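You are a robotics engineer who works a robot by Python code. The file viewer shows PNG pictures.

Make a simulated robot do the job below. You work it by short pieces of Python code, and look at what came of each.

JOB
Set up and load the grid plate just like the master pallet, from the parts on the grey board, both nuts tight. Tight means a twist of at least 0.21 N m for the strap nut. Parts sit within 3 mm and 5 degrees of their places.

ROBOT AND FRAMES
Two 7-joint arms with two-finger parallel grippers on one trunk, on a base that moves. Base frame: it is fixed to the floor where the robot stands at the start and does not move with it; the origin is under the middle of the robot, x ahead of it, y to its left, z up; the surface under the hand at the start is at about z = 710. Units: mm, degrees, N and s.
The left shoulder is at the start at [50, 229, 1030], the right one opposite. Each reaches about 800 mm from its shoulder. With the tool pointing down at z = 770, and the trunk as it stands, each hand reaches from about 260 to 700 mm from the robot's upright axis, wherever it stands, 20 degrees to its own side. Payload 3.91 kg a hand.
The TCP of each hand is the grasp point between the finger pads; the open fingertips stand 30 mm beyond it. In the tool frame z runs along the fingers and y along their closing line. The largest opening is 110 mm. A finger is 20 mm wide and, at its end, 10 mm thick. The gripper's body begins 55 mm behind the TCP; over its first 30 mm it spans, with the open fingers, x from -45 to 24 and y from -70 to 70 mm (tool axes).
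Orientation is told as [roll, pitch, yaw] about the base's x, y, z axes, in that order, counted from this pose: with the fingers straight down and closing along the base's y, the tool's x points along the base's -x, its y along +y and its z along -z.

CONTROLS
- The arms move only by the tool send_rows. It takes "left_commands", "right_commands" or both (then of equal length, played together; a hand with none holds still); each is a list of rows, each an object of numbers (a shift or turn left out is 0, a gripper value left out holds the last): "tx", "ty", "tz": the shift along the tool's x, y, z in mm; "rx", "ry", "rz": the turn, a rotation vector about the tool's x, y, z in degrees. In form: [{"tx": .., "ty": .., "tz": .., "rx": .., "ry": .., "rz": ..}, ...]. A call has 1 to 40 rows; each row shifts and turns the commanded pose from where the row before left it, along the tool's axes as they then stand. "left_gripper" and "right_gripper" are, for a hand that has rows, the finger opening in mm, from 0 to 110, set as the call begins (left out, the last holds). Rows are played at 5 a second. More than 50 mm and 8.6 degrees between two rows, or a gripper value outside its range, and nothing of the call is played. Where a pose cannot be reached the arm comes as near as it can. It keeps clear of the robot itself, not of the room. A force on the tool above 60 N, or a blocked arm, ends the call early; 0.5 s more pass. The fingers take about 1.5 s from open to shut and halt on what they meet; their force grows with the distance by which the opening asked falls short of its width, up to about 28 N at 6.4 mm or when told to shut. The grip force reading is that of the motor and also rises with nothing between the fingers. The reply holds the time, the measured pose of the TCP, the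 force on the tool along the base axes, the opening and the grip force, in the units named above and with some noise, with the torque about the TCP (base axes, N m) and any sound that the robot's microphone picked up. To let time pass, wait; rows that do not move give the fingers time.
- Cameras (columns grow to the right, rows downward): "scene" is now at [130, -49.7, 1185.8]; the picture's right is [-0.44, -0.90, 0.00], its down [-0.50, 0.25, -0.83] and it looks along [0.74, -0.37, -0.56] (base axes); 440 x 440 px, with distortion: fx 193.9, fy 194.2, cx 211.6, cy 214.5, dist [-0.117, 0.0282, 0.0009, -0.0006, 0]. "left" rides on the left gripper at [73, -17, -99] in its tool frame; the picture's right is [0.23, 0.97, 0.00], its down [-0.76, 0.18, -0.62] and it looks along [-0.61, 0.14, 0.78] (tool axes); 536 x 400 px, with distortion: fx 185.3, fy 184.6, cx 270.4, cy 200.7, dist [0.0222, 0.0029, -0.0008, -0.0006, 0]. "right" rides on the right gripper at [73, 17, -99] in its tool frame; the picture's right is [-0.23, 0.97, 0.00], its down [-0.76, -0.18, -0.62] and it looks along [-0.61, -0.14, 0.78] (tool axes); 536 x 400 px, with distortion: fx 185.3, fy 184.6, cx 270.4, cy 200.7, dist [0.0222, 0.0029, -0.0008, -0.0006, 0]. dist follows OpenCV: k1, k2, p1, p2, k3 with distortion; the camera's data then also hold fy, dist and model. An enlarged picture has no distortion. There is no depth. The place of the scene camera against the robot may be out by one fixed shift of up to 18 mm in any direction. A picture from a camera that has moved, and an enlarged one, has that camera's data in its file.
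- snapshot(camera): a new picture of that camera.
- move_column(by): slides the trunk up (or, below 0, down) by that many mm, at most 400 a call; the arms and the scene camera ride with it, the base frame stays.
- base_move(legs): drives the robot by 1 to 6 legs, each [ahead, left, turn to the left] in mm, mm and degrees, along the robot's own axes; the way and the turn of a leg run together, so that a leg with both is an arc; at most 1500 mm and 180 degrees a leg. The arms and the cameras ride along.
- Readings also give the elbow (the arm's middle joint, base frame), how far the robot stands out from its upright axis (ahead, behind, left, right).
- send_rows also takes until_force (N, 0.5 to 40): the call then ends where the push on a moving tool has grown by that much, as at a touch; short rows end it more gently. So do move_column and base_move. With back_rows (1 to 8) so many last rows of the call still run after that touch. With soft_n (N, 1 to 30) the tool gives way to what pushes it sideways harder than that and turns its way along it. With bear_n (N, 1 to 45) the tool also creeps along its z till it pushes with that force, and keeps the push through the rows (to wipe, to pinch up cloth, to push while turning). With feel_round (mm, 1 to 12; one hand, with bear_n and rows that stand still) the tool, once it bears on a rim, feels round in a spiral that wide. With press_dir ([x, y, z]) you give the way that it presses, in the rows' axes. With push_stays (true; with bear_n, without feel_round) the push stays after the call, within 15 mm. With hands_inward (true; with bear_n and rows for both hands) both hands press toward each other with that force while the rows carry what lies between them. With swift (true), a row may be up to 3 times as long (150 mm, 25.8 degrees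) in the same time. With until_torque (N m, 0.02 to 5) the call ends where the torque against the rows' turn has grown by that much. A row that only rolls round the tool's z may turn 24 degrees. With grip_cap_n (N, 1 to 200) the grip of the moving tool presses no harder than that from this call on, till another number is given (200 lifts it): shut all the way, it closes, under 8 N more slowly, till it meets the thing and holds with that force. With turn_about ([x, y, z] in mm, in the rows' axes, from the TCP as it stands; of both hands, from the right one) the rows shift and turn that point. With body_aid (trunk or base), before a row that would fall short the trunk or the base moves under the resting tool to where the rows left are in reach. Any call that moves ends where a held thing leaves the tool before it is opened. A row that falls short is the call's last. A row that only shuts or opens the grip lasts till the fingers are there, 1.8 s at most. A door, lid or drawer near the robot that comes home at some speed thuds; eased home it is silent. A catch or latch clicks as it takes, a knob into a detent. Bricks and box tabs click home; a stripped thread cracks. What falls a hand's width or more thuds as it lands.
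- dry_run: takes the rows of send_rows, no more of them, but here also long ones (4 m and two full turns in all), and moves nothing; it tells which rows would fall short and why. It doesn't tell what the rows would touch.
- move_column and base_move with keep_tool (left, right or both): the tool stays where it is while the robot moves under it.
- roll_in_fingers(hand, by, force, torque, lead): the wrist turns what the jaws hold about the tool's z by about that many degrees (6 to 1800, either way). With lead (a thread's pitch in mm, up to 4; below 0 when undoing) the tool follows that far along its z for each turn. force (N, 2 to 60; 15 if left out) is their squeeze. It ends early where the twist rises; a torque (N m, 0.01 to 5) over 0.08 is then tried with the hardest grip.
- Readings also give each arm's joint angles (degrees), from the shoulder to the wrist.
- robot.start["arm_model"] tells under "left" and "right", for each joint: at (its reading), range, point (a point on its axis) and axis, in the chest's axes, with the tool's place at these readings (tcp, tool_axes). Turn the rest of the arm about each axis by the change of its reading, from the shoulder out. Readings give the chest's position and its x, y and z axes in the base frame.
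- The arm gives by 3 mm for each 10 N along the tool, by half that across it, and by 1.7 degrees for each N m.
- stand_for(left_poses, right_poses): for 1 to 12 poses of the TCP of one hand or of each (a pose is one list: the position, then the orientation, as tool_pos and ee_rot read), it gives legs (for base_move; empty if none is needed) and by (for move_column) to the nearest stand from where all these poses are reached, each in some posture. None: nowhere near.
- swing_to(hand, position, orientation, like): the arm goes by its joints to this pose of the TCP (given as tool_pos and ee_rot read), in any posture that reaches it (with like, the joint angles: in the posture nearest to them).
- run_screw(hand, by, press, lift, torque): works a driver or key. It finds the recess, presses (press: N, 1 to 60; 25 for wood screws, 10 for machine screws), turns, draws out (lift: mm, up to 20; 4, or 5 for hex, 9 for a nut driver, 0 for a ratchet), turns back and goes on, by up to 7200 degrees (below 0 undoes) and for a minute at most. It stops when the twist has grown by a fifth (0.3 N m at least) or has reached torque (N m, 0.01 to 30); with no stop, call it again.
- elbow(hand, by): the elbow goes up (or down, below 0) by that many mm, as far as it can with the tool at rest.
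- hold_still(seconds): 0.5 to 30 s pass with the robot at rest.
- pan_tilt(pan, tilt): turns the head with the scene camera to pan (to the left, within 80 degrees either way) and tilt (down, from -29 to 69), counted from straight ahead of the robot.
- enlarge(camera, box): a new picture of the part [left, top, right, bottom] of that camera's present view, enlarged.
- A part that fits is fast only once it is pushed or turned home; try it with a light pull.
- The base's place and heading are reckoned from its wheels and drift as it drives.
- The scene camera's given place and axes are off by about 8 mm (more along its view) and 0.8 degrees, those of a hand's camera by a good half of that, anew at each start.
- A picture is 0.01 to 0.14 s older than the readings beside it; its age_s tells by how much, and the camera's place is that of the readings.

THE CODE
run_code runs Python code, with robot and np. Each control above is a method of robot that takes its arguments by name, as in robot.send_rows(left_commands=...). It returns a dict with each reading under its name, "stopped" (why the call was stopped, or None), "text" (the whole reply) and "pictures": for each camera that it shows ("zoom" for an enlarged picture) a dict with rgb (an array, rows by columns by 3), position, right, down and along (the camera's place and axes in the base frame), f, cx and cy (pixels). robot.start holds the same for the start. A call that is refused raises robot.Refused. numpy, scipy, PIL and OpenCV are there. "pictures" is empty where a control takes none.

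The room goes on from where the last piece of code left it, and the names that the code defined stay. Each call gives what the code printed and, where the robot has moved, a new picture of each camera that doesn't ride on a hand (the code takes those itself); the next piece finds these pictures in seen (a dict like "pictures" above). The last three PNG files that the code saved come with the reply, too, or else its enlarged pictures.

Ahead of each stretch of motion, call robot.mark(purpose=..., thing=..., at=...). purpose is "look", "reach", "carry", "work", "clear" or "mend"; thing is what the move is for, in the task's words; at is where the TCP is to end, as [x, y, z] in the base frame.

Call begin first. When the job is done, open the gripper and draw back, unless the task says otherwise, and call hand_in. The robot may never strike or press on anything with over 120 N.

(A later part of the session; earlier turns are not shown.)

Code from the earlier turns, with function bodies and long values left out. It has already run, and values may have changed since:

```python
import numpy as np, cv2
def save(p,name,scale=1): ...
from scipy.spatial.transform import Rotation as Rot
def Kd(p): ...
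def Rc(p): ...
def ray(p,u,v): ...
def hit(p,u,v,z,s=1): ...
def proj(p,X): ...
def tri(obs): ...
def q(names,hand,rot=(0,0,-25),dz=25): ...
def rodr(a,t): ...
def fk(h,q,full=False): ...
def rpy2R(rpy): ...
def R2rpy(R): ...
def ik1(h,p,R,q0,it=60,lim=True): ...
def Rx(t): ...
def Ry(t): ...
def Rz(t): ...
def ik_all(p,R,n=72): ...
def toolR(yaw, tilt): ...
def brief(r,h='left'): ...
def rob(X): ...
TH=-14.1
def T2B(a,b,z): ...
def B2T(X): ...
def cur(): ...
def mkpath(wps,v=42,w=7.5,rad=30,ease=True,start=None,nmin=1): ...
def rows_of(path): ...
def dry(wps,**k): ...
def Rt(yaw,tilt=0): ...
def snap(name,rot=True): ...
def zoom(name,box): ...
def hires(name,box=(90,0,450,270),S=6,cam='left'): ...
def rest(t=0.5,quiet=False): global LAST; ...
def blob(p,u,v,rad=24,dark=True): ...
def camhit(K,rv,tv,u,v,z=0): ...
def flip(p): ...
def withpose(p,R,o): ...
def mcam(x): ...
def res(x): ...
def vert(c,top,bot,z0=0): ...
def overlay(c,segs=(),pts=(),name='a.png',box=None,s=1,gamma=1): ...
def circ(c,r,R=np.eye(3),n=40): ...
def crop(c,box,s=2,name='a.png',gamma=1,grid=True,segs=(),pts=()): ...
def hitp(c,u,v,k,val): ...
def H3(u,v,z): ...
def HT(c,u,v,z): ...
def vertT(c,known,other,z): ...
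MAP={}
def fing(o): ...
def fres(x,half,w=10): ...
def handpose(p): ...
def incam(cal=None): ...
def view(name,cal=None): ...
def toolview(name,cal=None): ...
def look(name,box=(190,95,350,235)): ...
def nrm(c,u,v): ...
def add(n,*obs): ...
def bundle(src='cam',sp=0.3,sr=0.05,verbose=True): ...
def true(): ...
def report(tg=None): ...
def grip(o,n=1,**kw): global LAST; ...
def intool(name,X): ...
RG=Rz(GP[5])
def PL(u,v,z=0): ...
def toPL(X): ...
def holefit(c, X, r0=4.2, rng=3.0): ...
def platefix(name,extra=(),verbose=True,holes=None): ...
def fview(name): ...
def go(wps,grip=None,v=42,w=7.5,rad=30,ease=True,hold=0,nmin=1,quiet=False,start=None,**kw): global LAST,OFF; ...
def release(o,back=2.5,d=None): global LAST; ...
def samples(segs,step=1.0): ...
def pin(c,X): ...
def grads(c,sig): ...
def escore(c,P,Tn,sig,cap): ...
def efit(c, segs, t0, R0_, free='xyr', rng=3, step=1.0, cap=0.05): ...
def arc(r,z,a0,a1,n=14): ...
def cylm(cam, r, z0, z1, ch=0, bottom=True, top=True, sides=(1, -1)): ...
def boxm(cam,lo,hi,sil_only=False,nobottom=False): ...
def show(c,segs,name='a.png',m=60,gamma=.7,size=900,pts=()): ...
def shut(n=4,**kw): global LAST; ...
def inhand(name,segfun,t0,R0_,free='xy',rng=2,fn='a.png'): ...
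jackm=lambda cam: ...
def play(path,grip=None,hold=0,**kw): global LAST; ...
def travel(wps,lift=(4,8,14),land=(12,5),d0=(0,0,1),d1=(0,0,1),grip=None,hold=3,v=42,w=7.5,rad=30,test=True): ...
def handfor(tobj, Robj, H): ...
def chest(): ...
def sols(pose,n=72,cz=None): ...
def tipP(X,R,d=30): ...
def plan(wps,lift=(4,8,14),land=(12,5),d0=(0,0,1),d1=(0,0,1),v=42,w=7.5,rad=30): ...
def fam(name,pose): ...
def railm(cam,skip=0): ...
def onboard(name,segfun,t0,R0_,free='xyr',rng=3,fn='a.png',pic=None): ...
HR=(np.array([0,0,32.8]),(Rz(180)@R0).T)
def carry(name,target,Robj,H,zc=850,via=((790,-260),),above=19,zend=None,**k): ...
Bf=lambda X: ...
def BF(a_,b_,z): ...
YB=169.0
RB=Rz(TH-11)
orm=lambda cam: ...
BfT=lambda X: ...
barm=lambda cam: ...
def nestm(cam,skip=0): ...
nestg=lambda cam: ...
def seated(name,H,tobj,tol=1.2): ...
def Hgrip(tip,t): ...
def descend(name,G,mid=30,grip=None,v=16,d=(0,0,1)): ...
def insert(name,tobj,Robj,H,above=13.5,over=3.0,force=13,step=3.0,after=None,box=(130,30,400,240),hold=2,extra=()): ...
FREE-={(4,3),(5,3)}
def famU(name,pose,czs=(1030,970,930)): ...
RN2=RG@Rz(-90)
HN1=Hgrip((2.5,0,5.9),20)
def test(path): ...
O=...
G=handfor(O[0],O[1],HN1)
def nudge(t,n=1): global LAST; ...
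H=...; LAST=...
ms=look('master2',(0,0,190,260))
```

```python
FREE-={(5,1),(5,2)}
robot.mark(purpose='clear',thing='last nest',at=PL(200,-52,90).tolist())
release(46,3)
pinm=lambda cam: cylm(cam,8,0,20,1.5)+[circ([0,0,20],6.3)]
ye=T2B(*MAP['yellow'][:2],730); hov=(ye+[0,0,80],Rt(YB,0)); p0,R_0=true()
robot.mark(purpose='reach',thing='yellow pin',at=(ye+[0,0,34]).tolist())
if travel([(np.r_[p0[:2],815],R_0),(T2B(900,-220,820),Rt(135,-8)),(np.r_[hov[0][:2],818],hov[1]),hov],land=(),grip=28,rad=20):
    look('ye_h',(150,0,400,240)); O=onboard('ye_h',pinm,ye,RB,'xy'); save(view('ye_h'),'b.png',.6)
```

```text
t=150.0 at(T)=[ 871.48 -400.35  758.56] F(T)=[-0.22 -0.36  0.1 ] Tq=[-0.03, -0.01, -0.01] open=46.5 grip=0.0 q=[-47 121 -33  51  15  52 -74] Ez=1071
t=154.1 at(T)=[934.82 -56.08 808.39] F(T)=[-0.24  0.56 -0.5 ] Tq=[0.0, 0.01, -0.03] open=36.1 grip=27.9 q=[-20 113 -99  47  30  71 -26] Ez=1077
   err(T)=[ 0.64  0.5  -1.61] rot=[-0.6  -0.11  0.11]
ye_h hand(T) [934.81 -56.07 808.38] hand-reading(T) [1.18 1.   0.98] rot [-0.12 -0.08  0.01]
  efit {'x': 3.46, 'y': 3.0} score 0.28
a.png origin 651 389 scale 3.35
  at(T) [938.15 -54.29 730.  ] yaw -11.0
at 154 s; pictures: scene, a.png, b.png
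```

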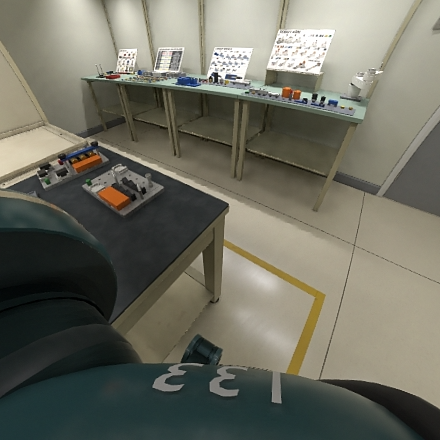

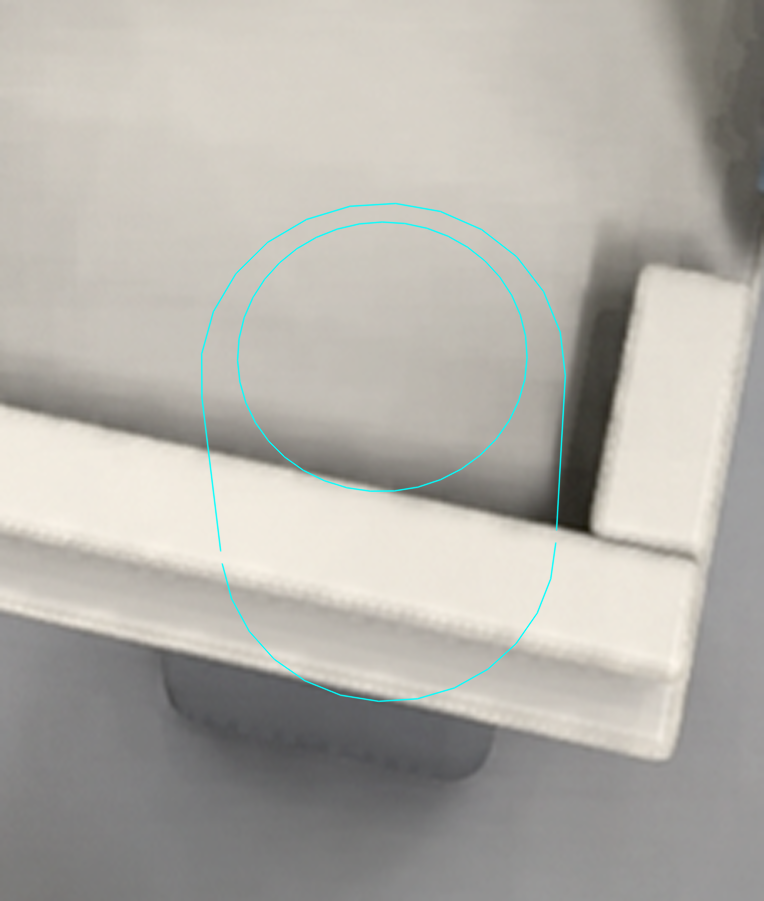

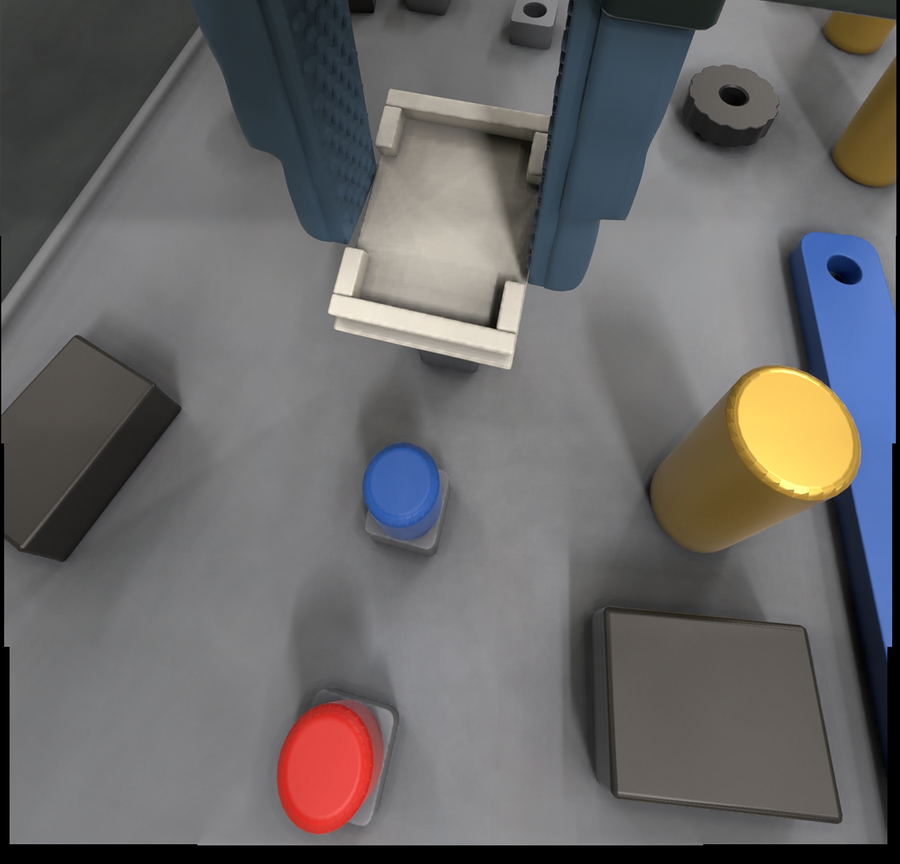

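```python
H=inhand('ye_h',nestg,*H,'xyrzp',4)
robot.mark(purpose='mend',thing='last nest',at=handfor(PL(200,-60),RN2,H)[0].tolist())
hov=handfor(PL(200,-60,19),RN2,H); p0,R_0=true()
if travel([(T2B(900,-220,822),Rt(135,-10)),(np.r_[hov[0][:2],820],hov[1]),hov],lift=(4,6),rad=20,grip=0):
    look('n1_p',(150,0,440,250)); platefix('n1_p'); H=inhand('n1_p',nestg,*H,'xyrzp',0)
    c=fview('n1_p'); overlay(c,[circ(PL(40*i,-40*j),4.2) for i,j in FREE],name='b.png',s=.55);
```

```text
efit {'x': 1.02, 'y': 0.11, 'r': 0.05, 'z': -2.42, 'p': -0.98} score 0.7
a.png origin 484 86 scale 1.53
  in hand [-3.31 -0.05 36.49] rot [ 0.   -0.98  0.05]
t=158.2 at(T)=[ 870.16 -398.8   778.72] F(T)=[ 0.56 -0.17 -0.2 ] Tq=[0.03, -0.01, 0.0] open=36.1 grip=27.7 q=[-44 123 -35  51  14  55 -73] Ez=1080
   err(T)=[-1.99  0.63 -1.71] rot=[ 0.32  0.09 -0.11]
n1_p hand(T) [ 870.17 -398.8   778.71] hand-reading(T) [-0.21  1.21  1.91] rot [ 0.1  -0.01  0.1 ]
 platefix n1_p: [(2, 3), (3, 1), (3, 2), (3, 3), (4, 2)] r=4.18 corr(T)=[1.4  0.27 0.32] rot=[-0.03  0.01 -0.05] rms=0.05px  hand(PL)=[199.45 -50.58  53.24]
  efit {'x': 0.01, 'y': -0.12, 'r': -0.01, 'z': 0.01, 'p': 0.39} score 0.57
a.png origin 723 146 scale 1.53
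  in hand [-3.3   0.07 36.48] rot [-0.    0.39 -0.01]
at 158 s; pictures: scene, a.png, b.png
```

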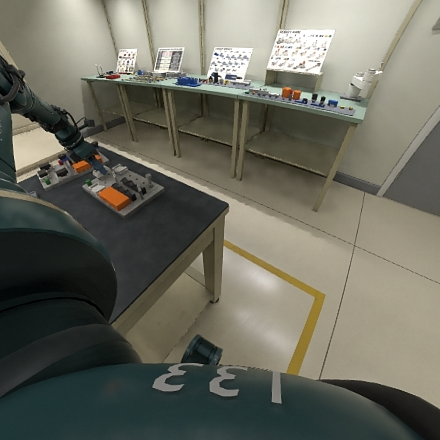

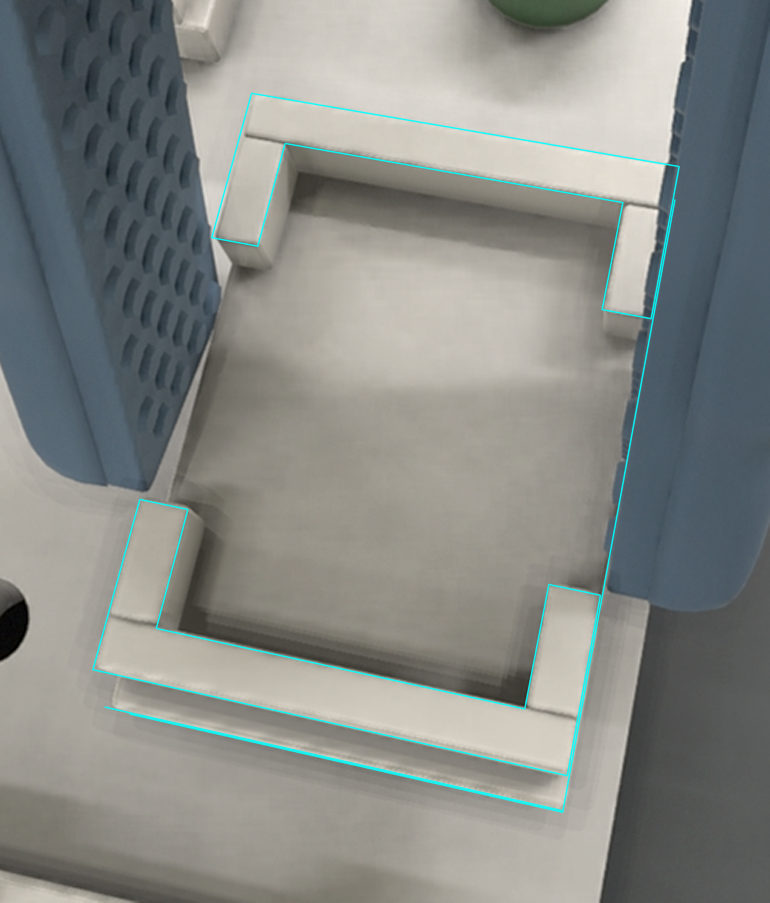

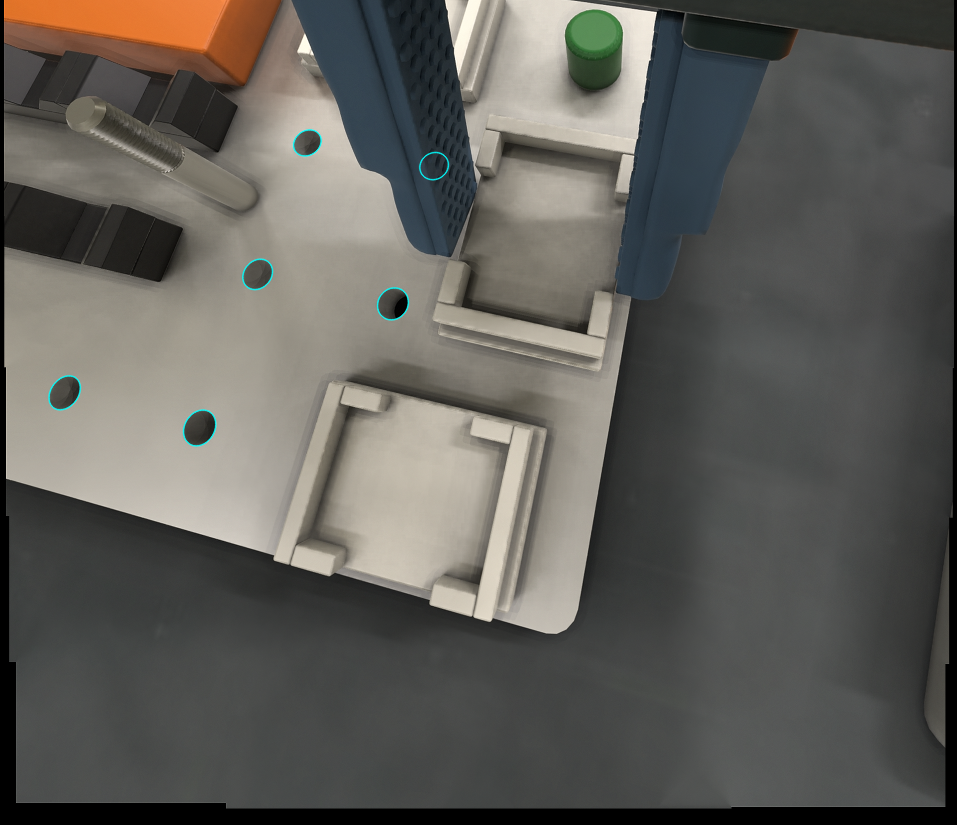

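```python
if insert('n1_p',PL(200,-60),RN2,H,after='n1_p2',box=(190,0,440,250)) and seated('n1_p2',H,PL(200,-60)):
    robot.mark(purpose='clear',thing='last nest',at=PL(200,-52,90).tolist())
    release(46,3)
    hov=(ye+[0,0,80],Rt(YB,0)); p0,R_0=true()
    robot.mark(purpose='reach',thing='yellow pin',at=(ye+[0,0,34]).tolist())
    if travel([(np.r_[p0[:2],815],R_0),(T2B(900,-220,820),Rt(135,-8)),(np.r_[hov[0][:2],818],hov[1]),hov],land=(),rad=20):
        look('ye_h',(150,0,400,240)); O=onboard('ye_h',pinm,ye,RB,'xy'); save(view('ye_h'),'b.png',.6)
```

```text
t=160.4 at(T)=[ 873.05 -399.46  760.68] F(T)=[0.53 1.16 3.9 ] Tq=[0.03, 0.05, -0.04] open=36.1 grip=27.7 q=[-47 121 -32  50  14  53 -74] Ez=1071
n1_p2 hand(T) [ 873.06 -399.46  760.68] hand-reading(T) [ 2.1   2.06 -0.12] rot [ 0.06  0.04 -0.  ]
 platefix n1_p2: [(3, 1), (3, 2), (3, 3), (4, 2)] r=4.15 corr(T)=[-1.04 -0.01  1.33] rot=[0.01 0.03 0.01] rms=0.06px  hand(PL)=[199.89 -51.52  36.21]
  object at [199.6  -60.36   0.66] wanted [200. -60.   0.] rot err [-0.13  0.18 -0.21]
t=161.1 at(T)=[ 873.04 -399.47  761.08] F(T)=[-0.24 -0.27 -0.4 ] Tq=[-0.04, -0.01, 0.02] open=46.2 grip=0.1 q=[-47 121 -32  51  14  53 -74] Ez=1069
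t=165.2 at(T)=[932.29 -56.   811.59] F(T)=[ 0.46  0.22 -0.4 ] Tq=[0.02, 0.0, 0.01] open=46.2 grip=0.1 q=[-21 115 -98  49  30  70 -27] Ez=1084
   err(T)=[-1.89  0.57  1.59] rot=[-0.05 -0.32  0.15]
ye_h hand(T) [932.29 -56.   811.59] hand-reading(T) [2.15 0.3  1.19] rot [-0.09  0.02  0.15]
  efit {'x': 1.87, 'y': 0.96} score 0.62
a.png origin 636 400 scale 3.38
  at(T) [936.2  -55.99 730.  ] yaw -11.0
at 165 s; pictures: scene, a.png, b.png
```

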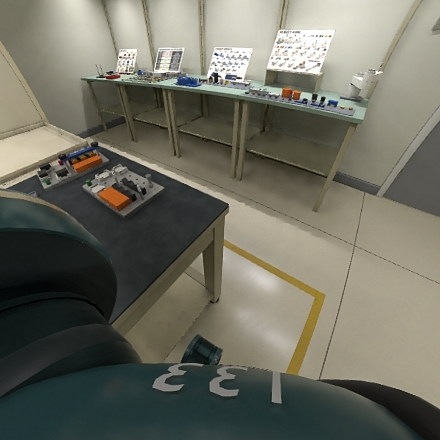

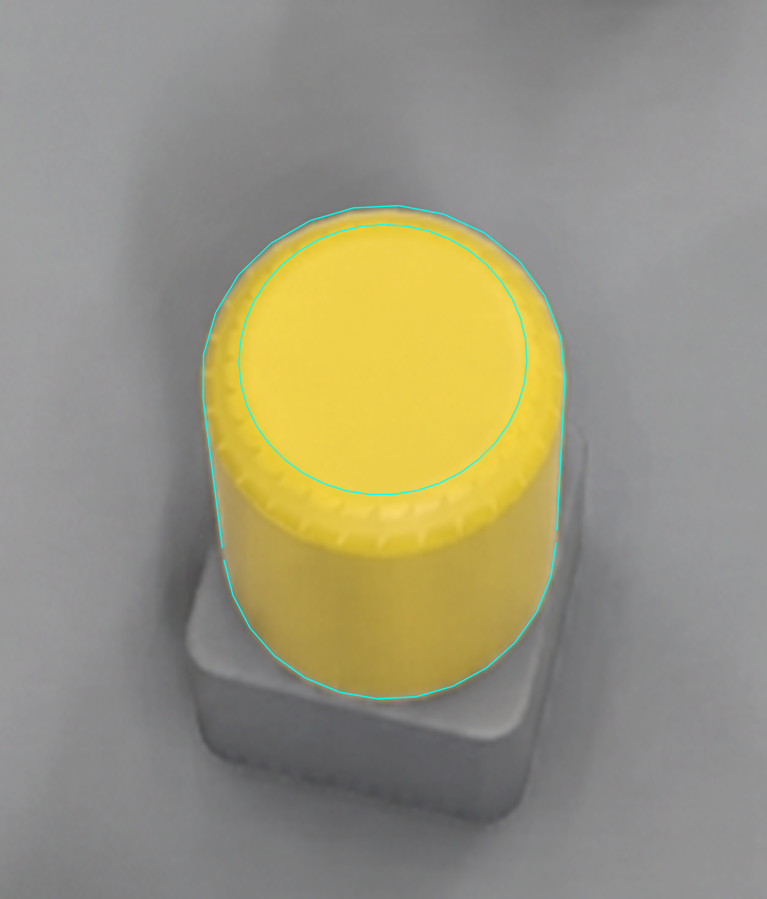

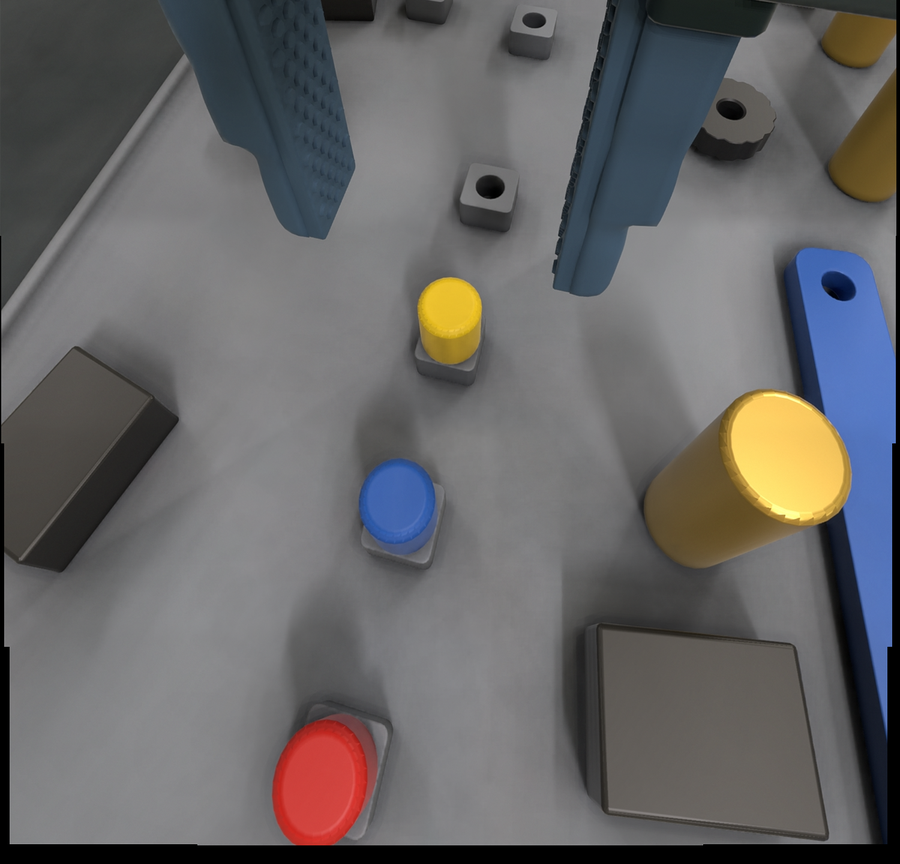

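```python
HP=(np.array([0,0,34.]),HR[1]); G=handfor(O[0],O[1],HP)
ping=lambda cam: cylm(cam,8,0,20,1.5,sides=())+[circ([0,0,20],6.3)]
if descend('ye_h',G,mid=26,grip=28):
    shut()
    look('ye_g',(220,110,320,220)); H=inhand('ye_g',ping,*HP,'xy')
    if 13<LAST['left_opening']<17:
        robot.mark(purpose='carry',thing='yellow pin',at=PL(40,-120,34).tolist())
        if carry('ye',PL(40,-120),RG,H,zc=825,via=((820,-280,848),),zend=848,rad=20):
            look('ye_p',(100,0,400,250)); platefix('ye_p'); H=inhand('ye_p',ping,*H,'xy',0)
            c=fview('ye_p'); overlay(c,[circ(PL(40*i,-40*j),4.2) for i,j in FREE],name='b.png',s=.55);
```

```text
t=166.5 at(T)=[937.23 -55.65 763.92] F(T)=[-0.22 -0.36  0.  ] Tq=[0.0, -0.04, -0.01] open=28.3 grip=0.1 q=[-22 108 -94  45  28  67 -25] Ez=1057
   err(T)=[ 1.03  0.34 -0.08] rot=[0.11 0.4  0.09]
t=167.9 at(T)=[937.26 -55.75 763.71] F(T)=[-0.34 -0.29  0.6 ] Tq=[0.0, -0.01, 0.0] open=14.8 grip=28.0 q=[-22 108 -94  45  28  67 -25] Ez=1057
ye_g hand(T) [937.27 -55.76 763.71] hand-reading(T) [0.87 0.82 1.31] rot [ 0.06  0.31 -0.02]
  efit {'x': -0.51, 'y': 0.1} score 0.58
a.png origin 138 71 scale 2.91
  in hand [-0.51 -0.1  34.  ] rot [0. 0. 0.]
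t=172.6 at(T)=[ 710.76 -467.89  777.8 ] F(T)=[ 0.1   0.02 -0.7 ] Tq=[0.01, -0.01, 0.01] open=14.8 grip=27.7 q=[-42 137 -16  74 -23  53  61] Ez=1135
   err(T)=[-1.98  0.42 -1.  ] rot=[-0.05 -0.25 -0.29]
ye_p hand(T) [ 710.76 -467.89  777.8 ] hand-reading(T) [0.39 1.18 1.2 ] rot [-0.01  0.16 -0.1 ]
 platefix ye_p: [(1, 3), (2, 3), (3, 3)] r=4.15 corr(T)=[ 0.7  -1.    1.04] rot=[-0.01 -0.    0.06] rms=0.07px  hand(PL)=[  39.24 -120.68   53.03]
  efit {'x': -0.11, 'y': -0.15} score 0.59
a.png origin 617 250 scale 2.91
  in hand [-0.62  0.05 34.  ] rot [0. 0. 0.]
at 173 s; pictures: scene, a.png, b.png
```

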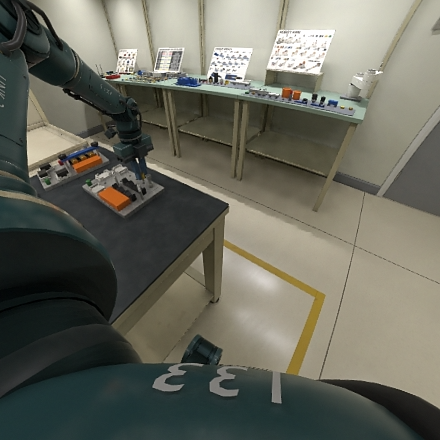

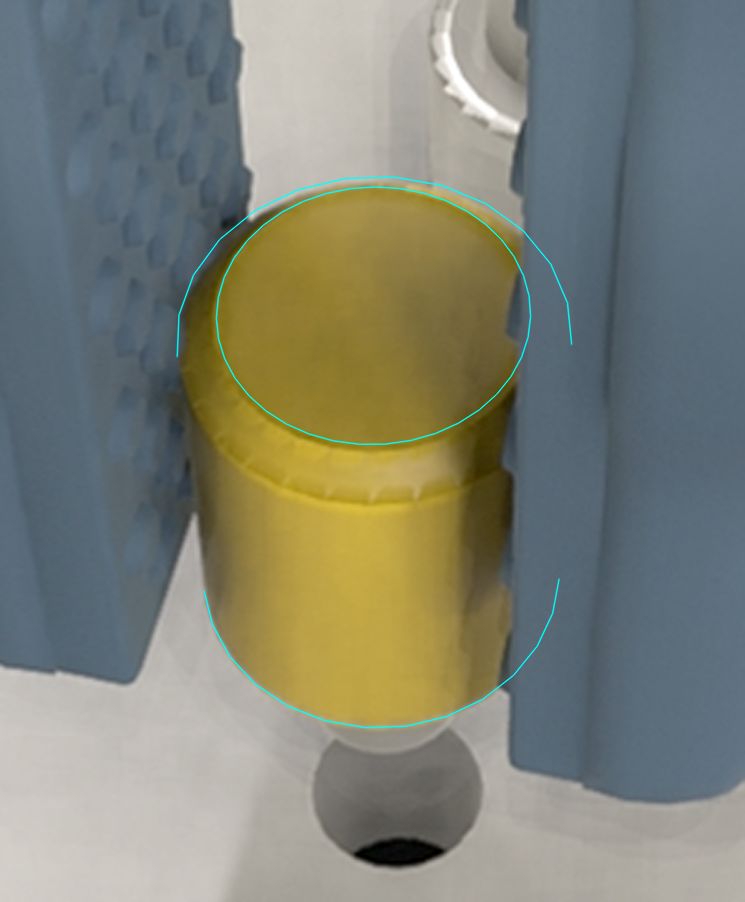

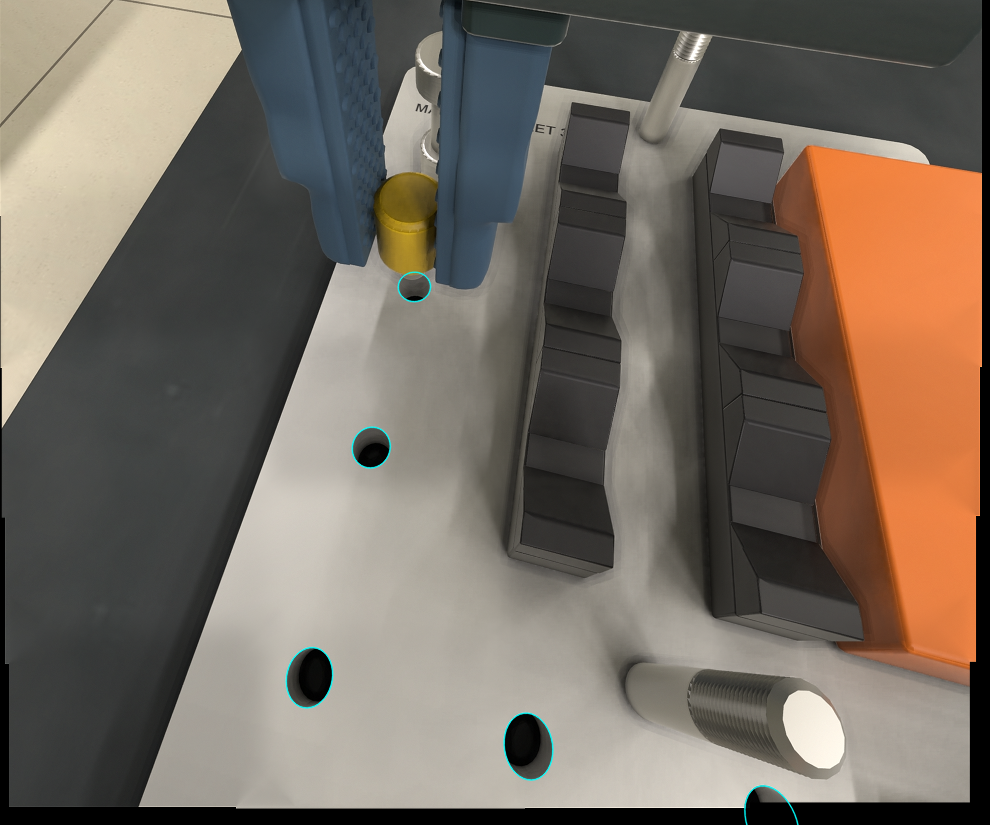

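```python
if insert('ye_p',PL(40,-120),RG,H,after='ye_p2',box=(150,0,400,250)) and seated('ye_p2',H,PL(40,-120)):
    FREE-={(1,3)}
    robot.mark(purpose='clear',thing='yellow pin',at=PL(40,-120,110).tolist())
    release(28,3)
    re_=T2B(1021.5,-73.3,730); HRd=Hgrip((2,0,8),25); G=handfor(re_,RB,HRd); hov=(G[0]+[0,0,42],G[1]); p0,R_0=true()
    robot.mark(purpose='reach',thing='red pin',at=G[0].tolist())
    if travel([(np.r_[p0[:2],838],R_0),(T2B(830,-300,838),Rt(176,-10)),(np.r_[hov[0][:2],820],hov[1]),hov],land=(),rad=20):
        look('re_h',(150,0,400,240)); O=onboard('re_h',pinm,re_,RB,'xy'); save(view('re_h'),'b.png',.6)
```

```text
t=174.8 at(T)=[ 712.93 -467.31  758.51] F(T)=[-0.24  1.38  5.7 ] Tq=[0.06, 0.01, -0.01] open=14.8 grip=28.1 q=[-45 134 -12  72 -26  52  62] Ez=1117
ye_p2 hand(T) [ 712.93 -467.31  758.51] hand-reading(T) [ 1.44  0.86 -0.19] rot [0.03 0.08 0.12]
 platefix ye_p2: [(2, 3), (3, 3)] r=4.14 corr(T)=[-0.04 -1.17  1.32] rot=[-0.01 -0.    0.03] rms=0.09px  hand(PL)=[  40.67 -120.28   34.03]
  object at [  40.   -120.34    0.03] wanted [  40. -120.    0.] rot err [-0.    0.09  0.05]
t=175.8 at(T)=[ 712.92 -467.32  758.42] F(T)=[ 0.39  0.51 -0.3 ] Tq=[-0.02, -0.04, 0.02] open=27.7 grip=0.1 q=[-44 134 -12  73 -27  52  62] Ez=1119
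t=180.1 at(T)=[1009.9   -72.36  810.41] F(T)=[-0.1  -0.02 -0.1 ] Tq=[0.02, -0.02, 0.0] open=27.7 grip=0.1 q=[ 38 116 -95  49 -35  44  -1] Ez=1072
   err(T)=[-1.12 -1.1   3.22] rot=[-0.1   0.13 -0.01]
re_h hand(T) [1009.9   -72.36  810.41] hand-reading(T) [1.4  1.17 2.01] rot [-0.15 -0.03 -0.11]
  efit {'x': 0.74, 'y': 0.45} score 0.67
a.png origin 674 289 scale 3.95
  at(T) [1022.32  -73.    730.  ] yaw -11.0
at 180 s; pictures: scene, a.png, b.png
```

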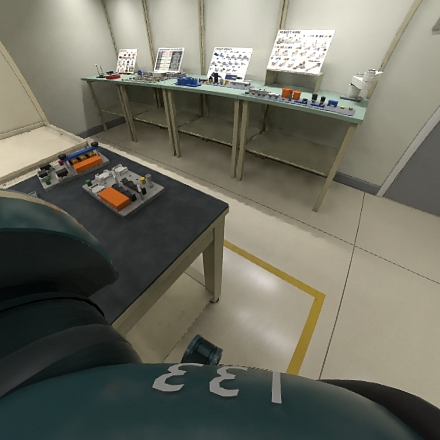

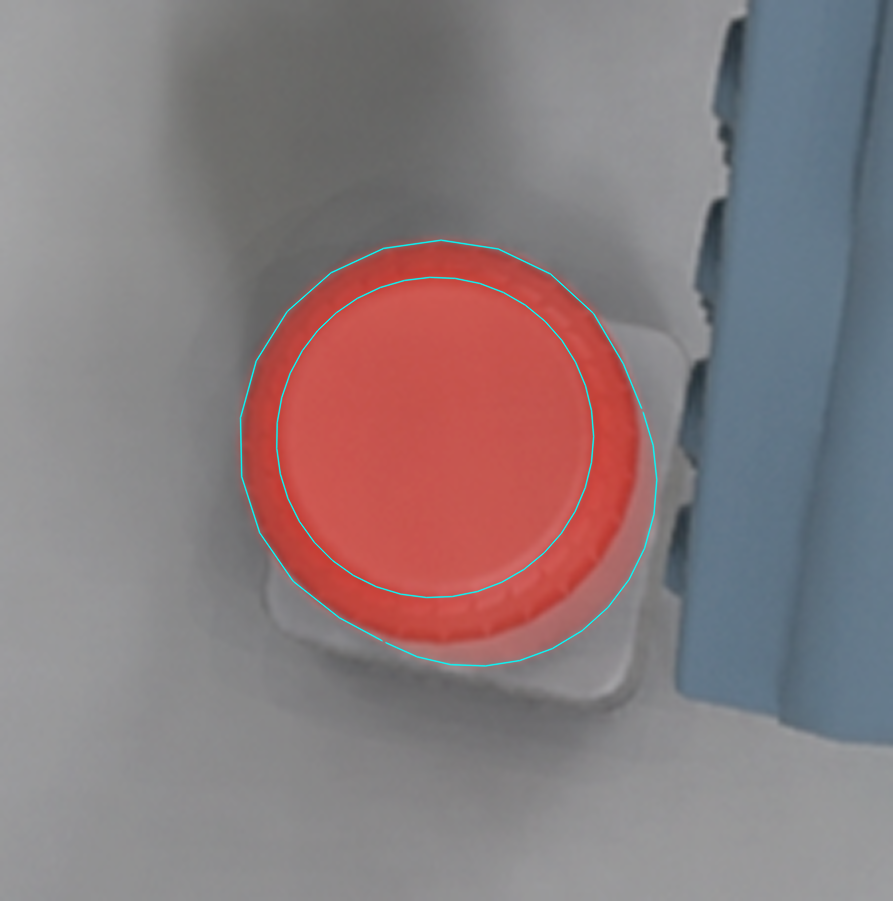

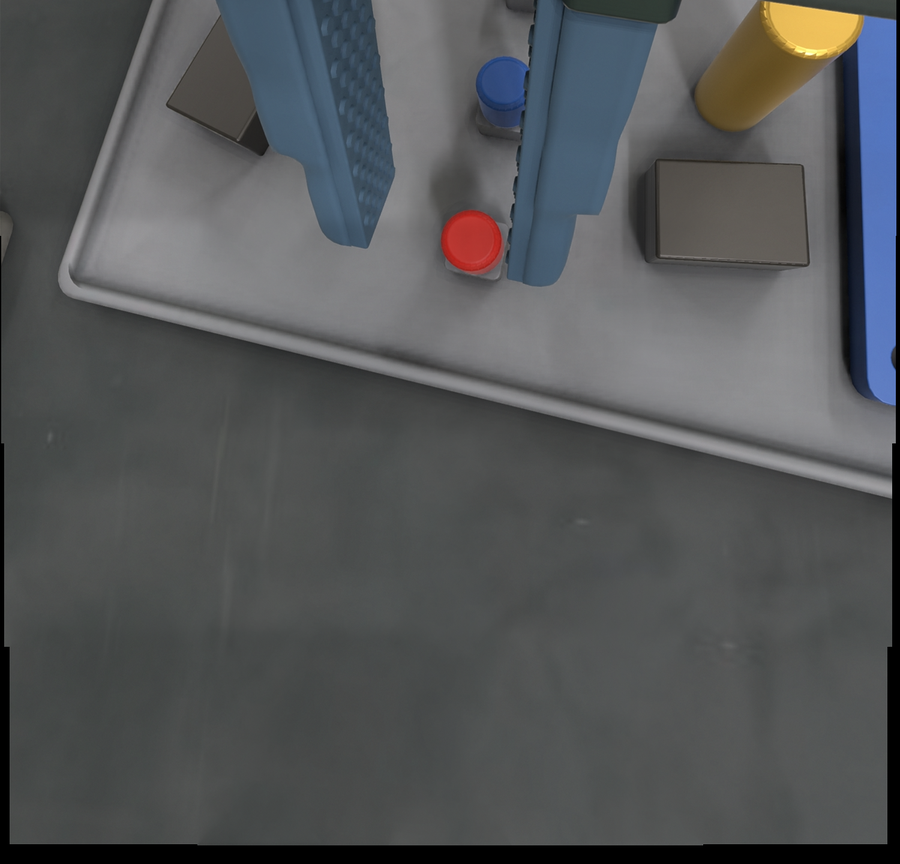

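```python
G=handfor(O[0],O[1],HRd)
if descend('re_h',G,mid=26):
    shut()
    look('re_g',(220,110,320,220)); H=inhand('re_g',ping,*HRd,'xyz')
    if 13<LAST['left_opening']<17:
        robot.mark(purpose='carry',thing='red pin',at=handfor(PL(120,-120),RG,H)[0].tolist())
        if carry('re',PL(120,-120),RG,H,zc=820,via=((890,-280,842),),zend=842,rad=20):
            look('re_p',(90,0,400,250)); platefix('re_p'); H=inhand('re_p',ping,*H,'xyz',0)
            c=fview('re_p'); overlay(c,[circ(PL(40*i,-40*j),4.2) for i,j in FREE],name='b.png',s=.55);
```

```text
t=181.5 at(T)=[1011.07  -70.39  762.83] F(T)=[-0.29 -0.49 -0.1 ] Tq=[-0.03, 0.03, -0.04] open=27.7 grip=0.1 q=[  42  111 -104   47  -32   40   -3] Ez=1046
   err(T)=[-0.76  0.57 -2.36] rot=[ 0.26 -0.08  0.  ]
t=182.9 at(T)=[1010.96  -70.9   763.15] F(T)=[-1.04 -2.84 -0.4 ] Tq=[-0.05, -0.01, 0.01] open=14.6 grip=27.6 q=[  42  111 -104   47  -32   40   -3] Ez=1047
re_g hand(T) [1010.96  -70.91  763.14] hand-reading(T) [-0.15 -0.1   1.34] rot [ 0.03  0.26 -0.04]
  efit {'x': 0.04, 'y': -0.16, 'z': -0.24} score 0.59
a.png origin 133 100 scale 3.4
  in hand [-5.25  0.16 36.64] rot [0. 0. 0.]
t=187.6 at(T)=[ 783.34 -467.55  780.62] F(T)=[-0.27  0.24  0.3 ] Tq=[-0.01, 0.01, 0.01] open=14.6 grip=28.2 q=[-44 135 -13  75 -58  44  86] Ez=1125
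   err(T)=[1.84 0.38 0.4 ] rot=[-0.03 -0.03  0.02]
re_p hand(T) [ 783.34 -467.55  780.62] hand-reading(T) [ 0.67 -0.03  1.72] rot [-0.12 -0.   -0.03]
 platefix re_p: [(3, 1), (3, 2), (4, 1), (4, 2)] r=4.18 corr(T)=[-0.15 -0.25 -0.12] rot=[ 0.01 -0.    0.05] rms=0.11px  hand(PL)=[ 110.97 -119.7    54.69]
  efit {'x': -0.16, 'y': -0.31, 'z': -0.73} score 0.57
a.png origin 611 280 scale 3.4
  in hand [-5.71  0.48 37.23] rot [0. 0. 0.]
at 188 s; pictures: scene, a.png, b.png
```

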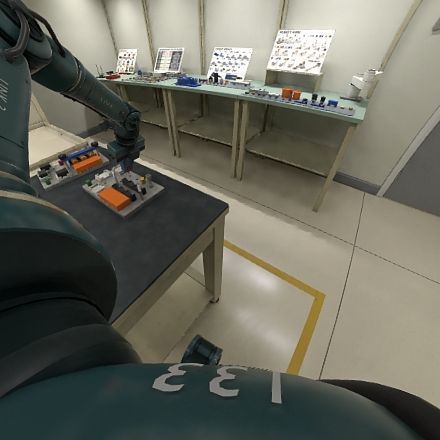

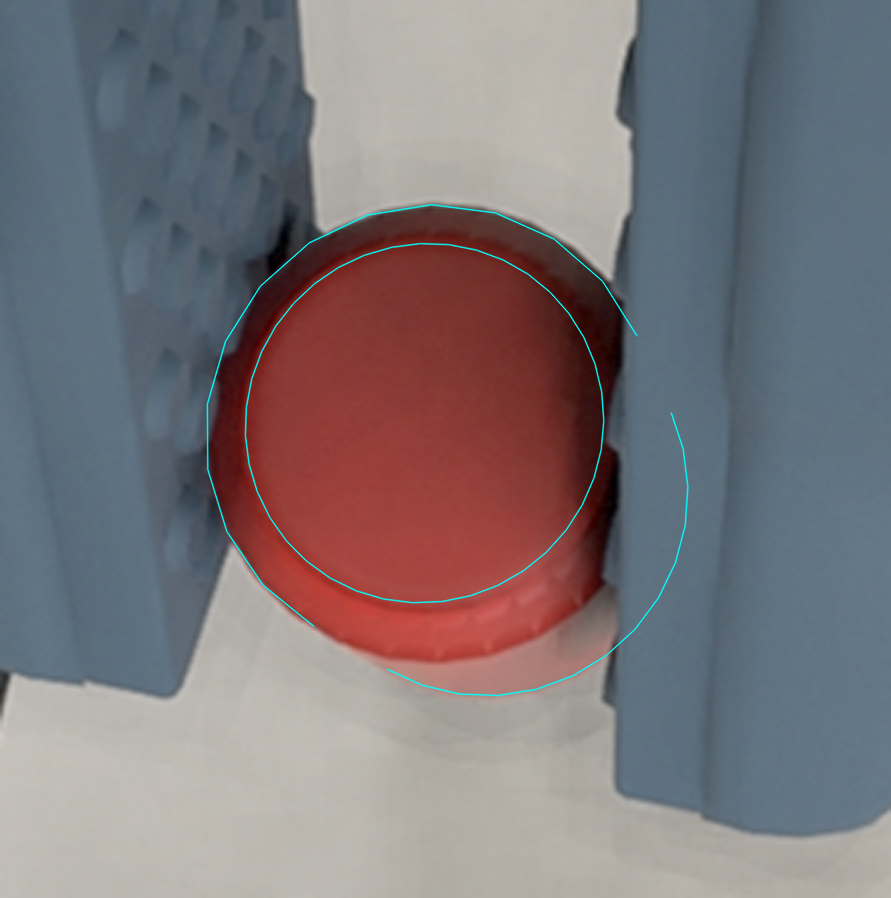

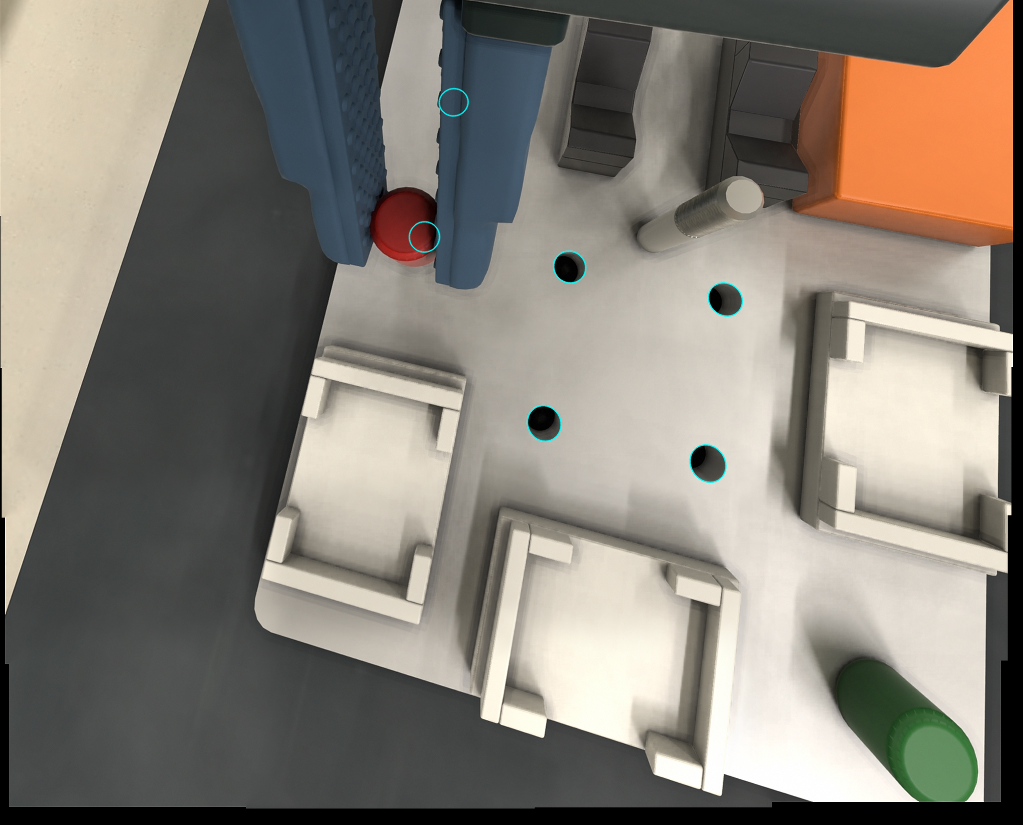

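```python
H=(np.array([-5.4,0.2,36.8]),H[1])
if insert('re_p',PL(120,-120),RG,H,after='re_p2',box=(90,0,400,250)):
    c=fview('re_p2'); overlay(c,[np.array(s)@RG.T+PL(120,-120) for s in ping(RG.T@(c['position']-PL(120,-120)))],name='b.png',s=.55);
```

```text
t=189.8 at(T)=[ 782.1  -469.21  758.97] F(T)=[0.12 0.34 3.3 ] Tq=[0.01, -0.08, 0.0] open=14.6 grip=28.4 q=[-47 135 -12  75 -59  42  88] Ez=1116
re_p2 hand(T) [ 782.1  -469.21  758.97] hand-reading(T) [1.63 0.2  0.47] rot [-0.02  0.11  0.05]
 platefix re_p2: [(3, 1), (3, 2), (4, 1), (4, 2)] r=4.17 corr(T)=[-0.35  0.74  0.63] rot=[ 0.02 -0.   -0.01] rms=0.08px  hand(PL)=[ 109.52 -120.37   33.8 ]
  object at [ 120.24 -120.51   -1.81] wanted [ 120. -120.    0.] rot err [ 0.07 -0.1   0.09]
at 190 s; pictures: scene, b.png
```

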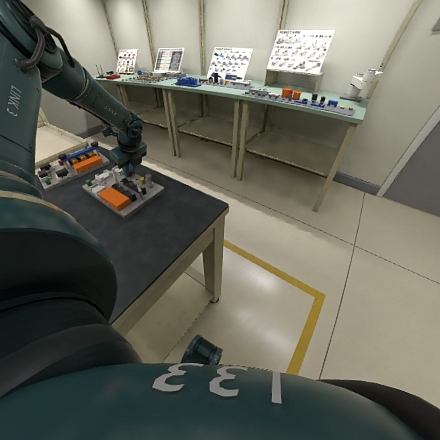

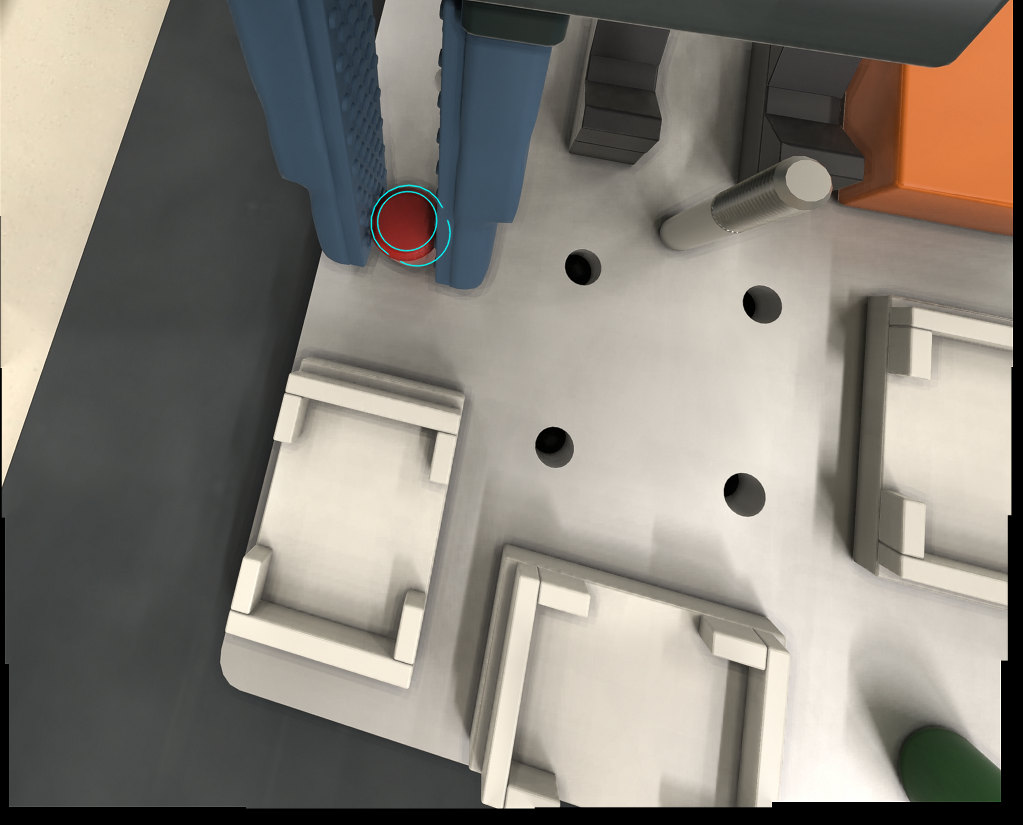

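```python
FREE-={(3,3)}
robot.mark(purpose='clear',thing='red pin',at=PL(110,-120,110).tolist())
release(36,3)
BARS=dict(bar1=T2B(806.0,96.0,717.5),bar2=T2B(868.7,80.8,717.5),bar3=T2B(974,3.5,717.5))
Rtb=toolR(0,45); tcpb=np.array([2.5,0,24.9])-30*Rtb[:,2]; HB=(-Rtb.T@tcpb,Rtb.T)   # bar frame: x = heading of the fingers, z = bar axis
RBAR=RG@np.array([[0,0,-1.],[1,0,0],[0,1,0]]).T
RBAR=RG@np.column_stack([[0,0,-1.],[-1,0,0],[0,1,0]]); print(np.linalg.det(RBAR))
Pb=handfor(PL(40,-92,23.6),RBAR,HB); print(toPL(Pb[0]),np.degrees(Rot.from_matrix(Pb[1]@Rt(90,-45).T).as_rotvec()), toPL(Pb[0]+30*Pb[1][:,2]))
for n,hd in [('bar1',90),('bar1',75),('bar1',60),('bar2',90),('bar2',75),('bar3',45),('bar3',25)]:
    G=handfor(BARS[n],Rz(TH+hd),HB); famU(f'{n} {hd}',G,(980,)); famU('   up',(G[0]+[0,0,70],G[1]),(980,))
for a_,b_,t in [(790,-60,20),(770,-170,0),(740,-280,-25)]: famU(f'mid {t}',(T2B(a_,b_,840),Rt(90,t)),(980,))
```

```text
t=190.5 at(T)=[ 781.31 -467.32  760.14] F(T)=[ 0.68 -0.65  0.1 ] Tq=[-0.01, 0.0, -0.03] open=35.4 grip=0.0 q=[-47 135 -13  75 -59  42  87] Ez=1116
1.0
[ 40.   -45.89  42.31] [-0.    0.    0.09] [ 40.  -67.1  21.1]
bar1 90    | 980 D=455 m=23 [-19 124 -90  91 -43  40 -56]
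   up      | 980 D=448 m=15 [ -50  132  -92   93   10   38 -100]
bar1 75    | 980 D=417 m=20 [-25 127 -90 102 -55  23 -53]
   up      | 980 D=409 m=11 [ -55  136  -92  104   31   24 -129]
bar1 60    | 980 D=383 m=18 [ -33  129  -90  110 -107    8   -8]
   up      | 980 D=374 m=9 [ -38  138  -96  112   31    6 -147]
bar2 90    | 980 D=516 m=31 [-10 116 -90  72 -46  53 -59]
   up      | 980 D=509 m=22 [-43 125 -90  75  -2  49 -89]
bar2 75    | 980 D=477 m=26 [-15 121 -90  85 -54  37 -60]
   up      | 980 D=470 m=17 [ -46  130  -91   87    6   32 -107]
bar3 45    | 980 D=512 m=30 [ 11 117 -89  74 -87  39 -68]
   up      | 980 D=506 m=22 [ 59 125 -90  76  66 -70  98]
bar3 25    | 980 D=483 m=26 [ -15  121  -90   83 -121    6  -31]
   up      | 980 D=477 m=18 [-47 129 -91  85  89  20 140]
mid 20     | 980 D=433 m=13 [  73  134  -81   97   89 -101  142]
mid 0      | 980 D=420 m=19 [ 84 128 -79 101 -85  95 -28]
mid -25    | 980 D=396 m=21 [ 87 126 -83 107 -78  70 -21]
at 191 s; pictures: scene
```

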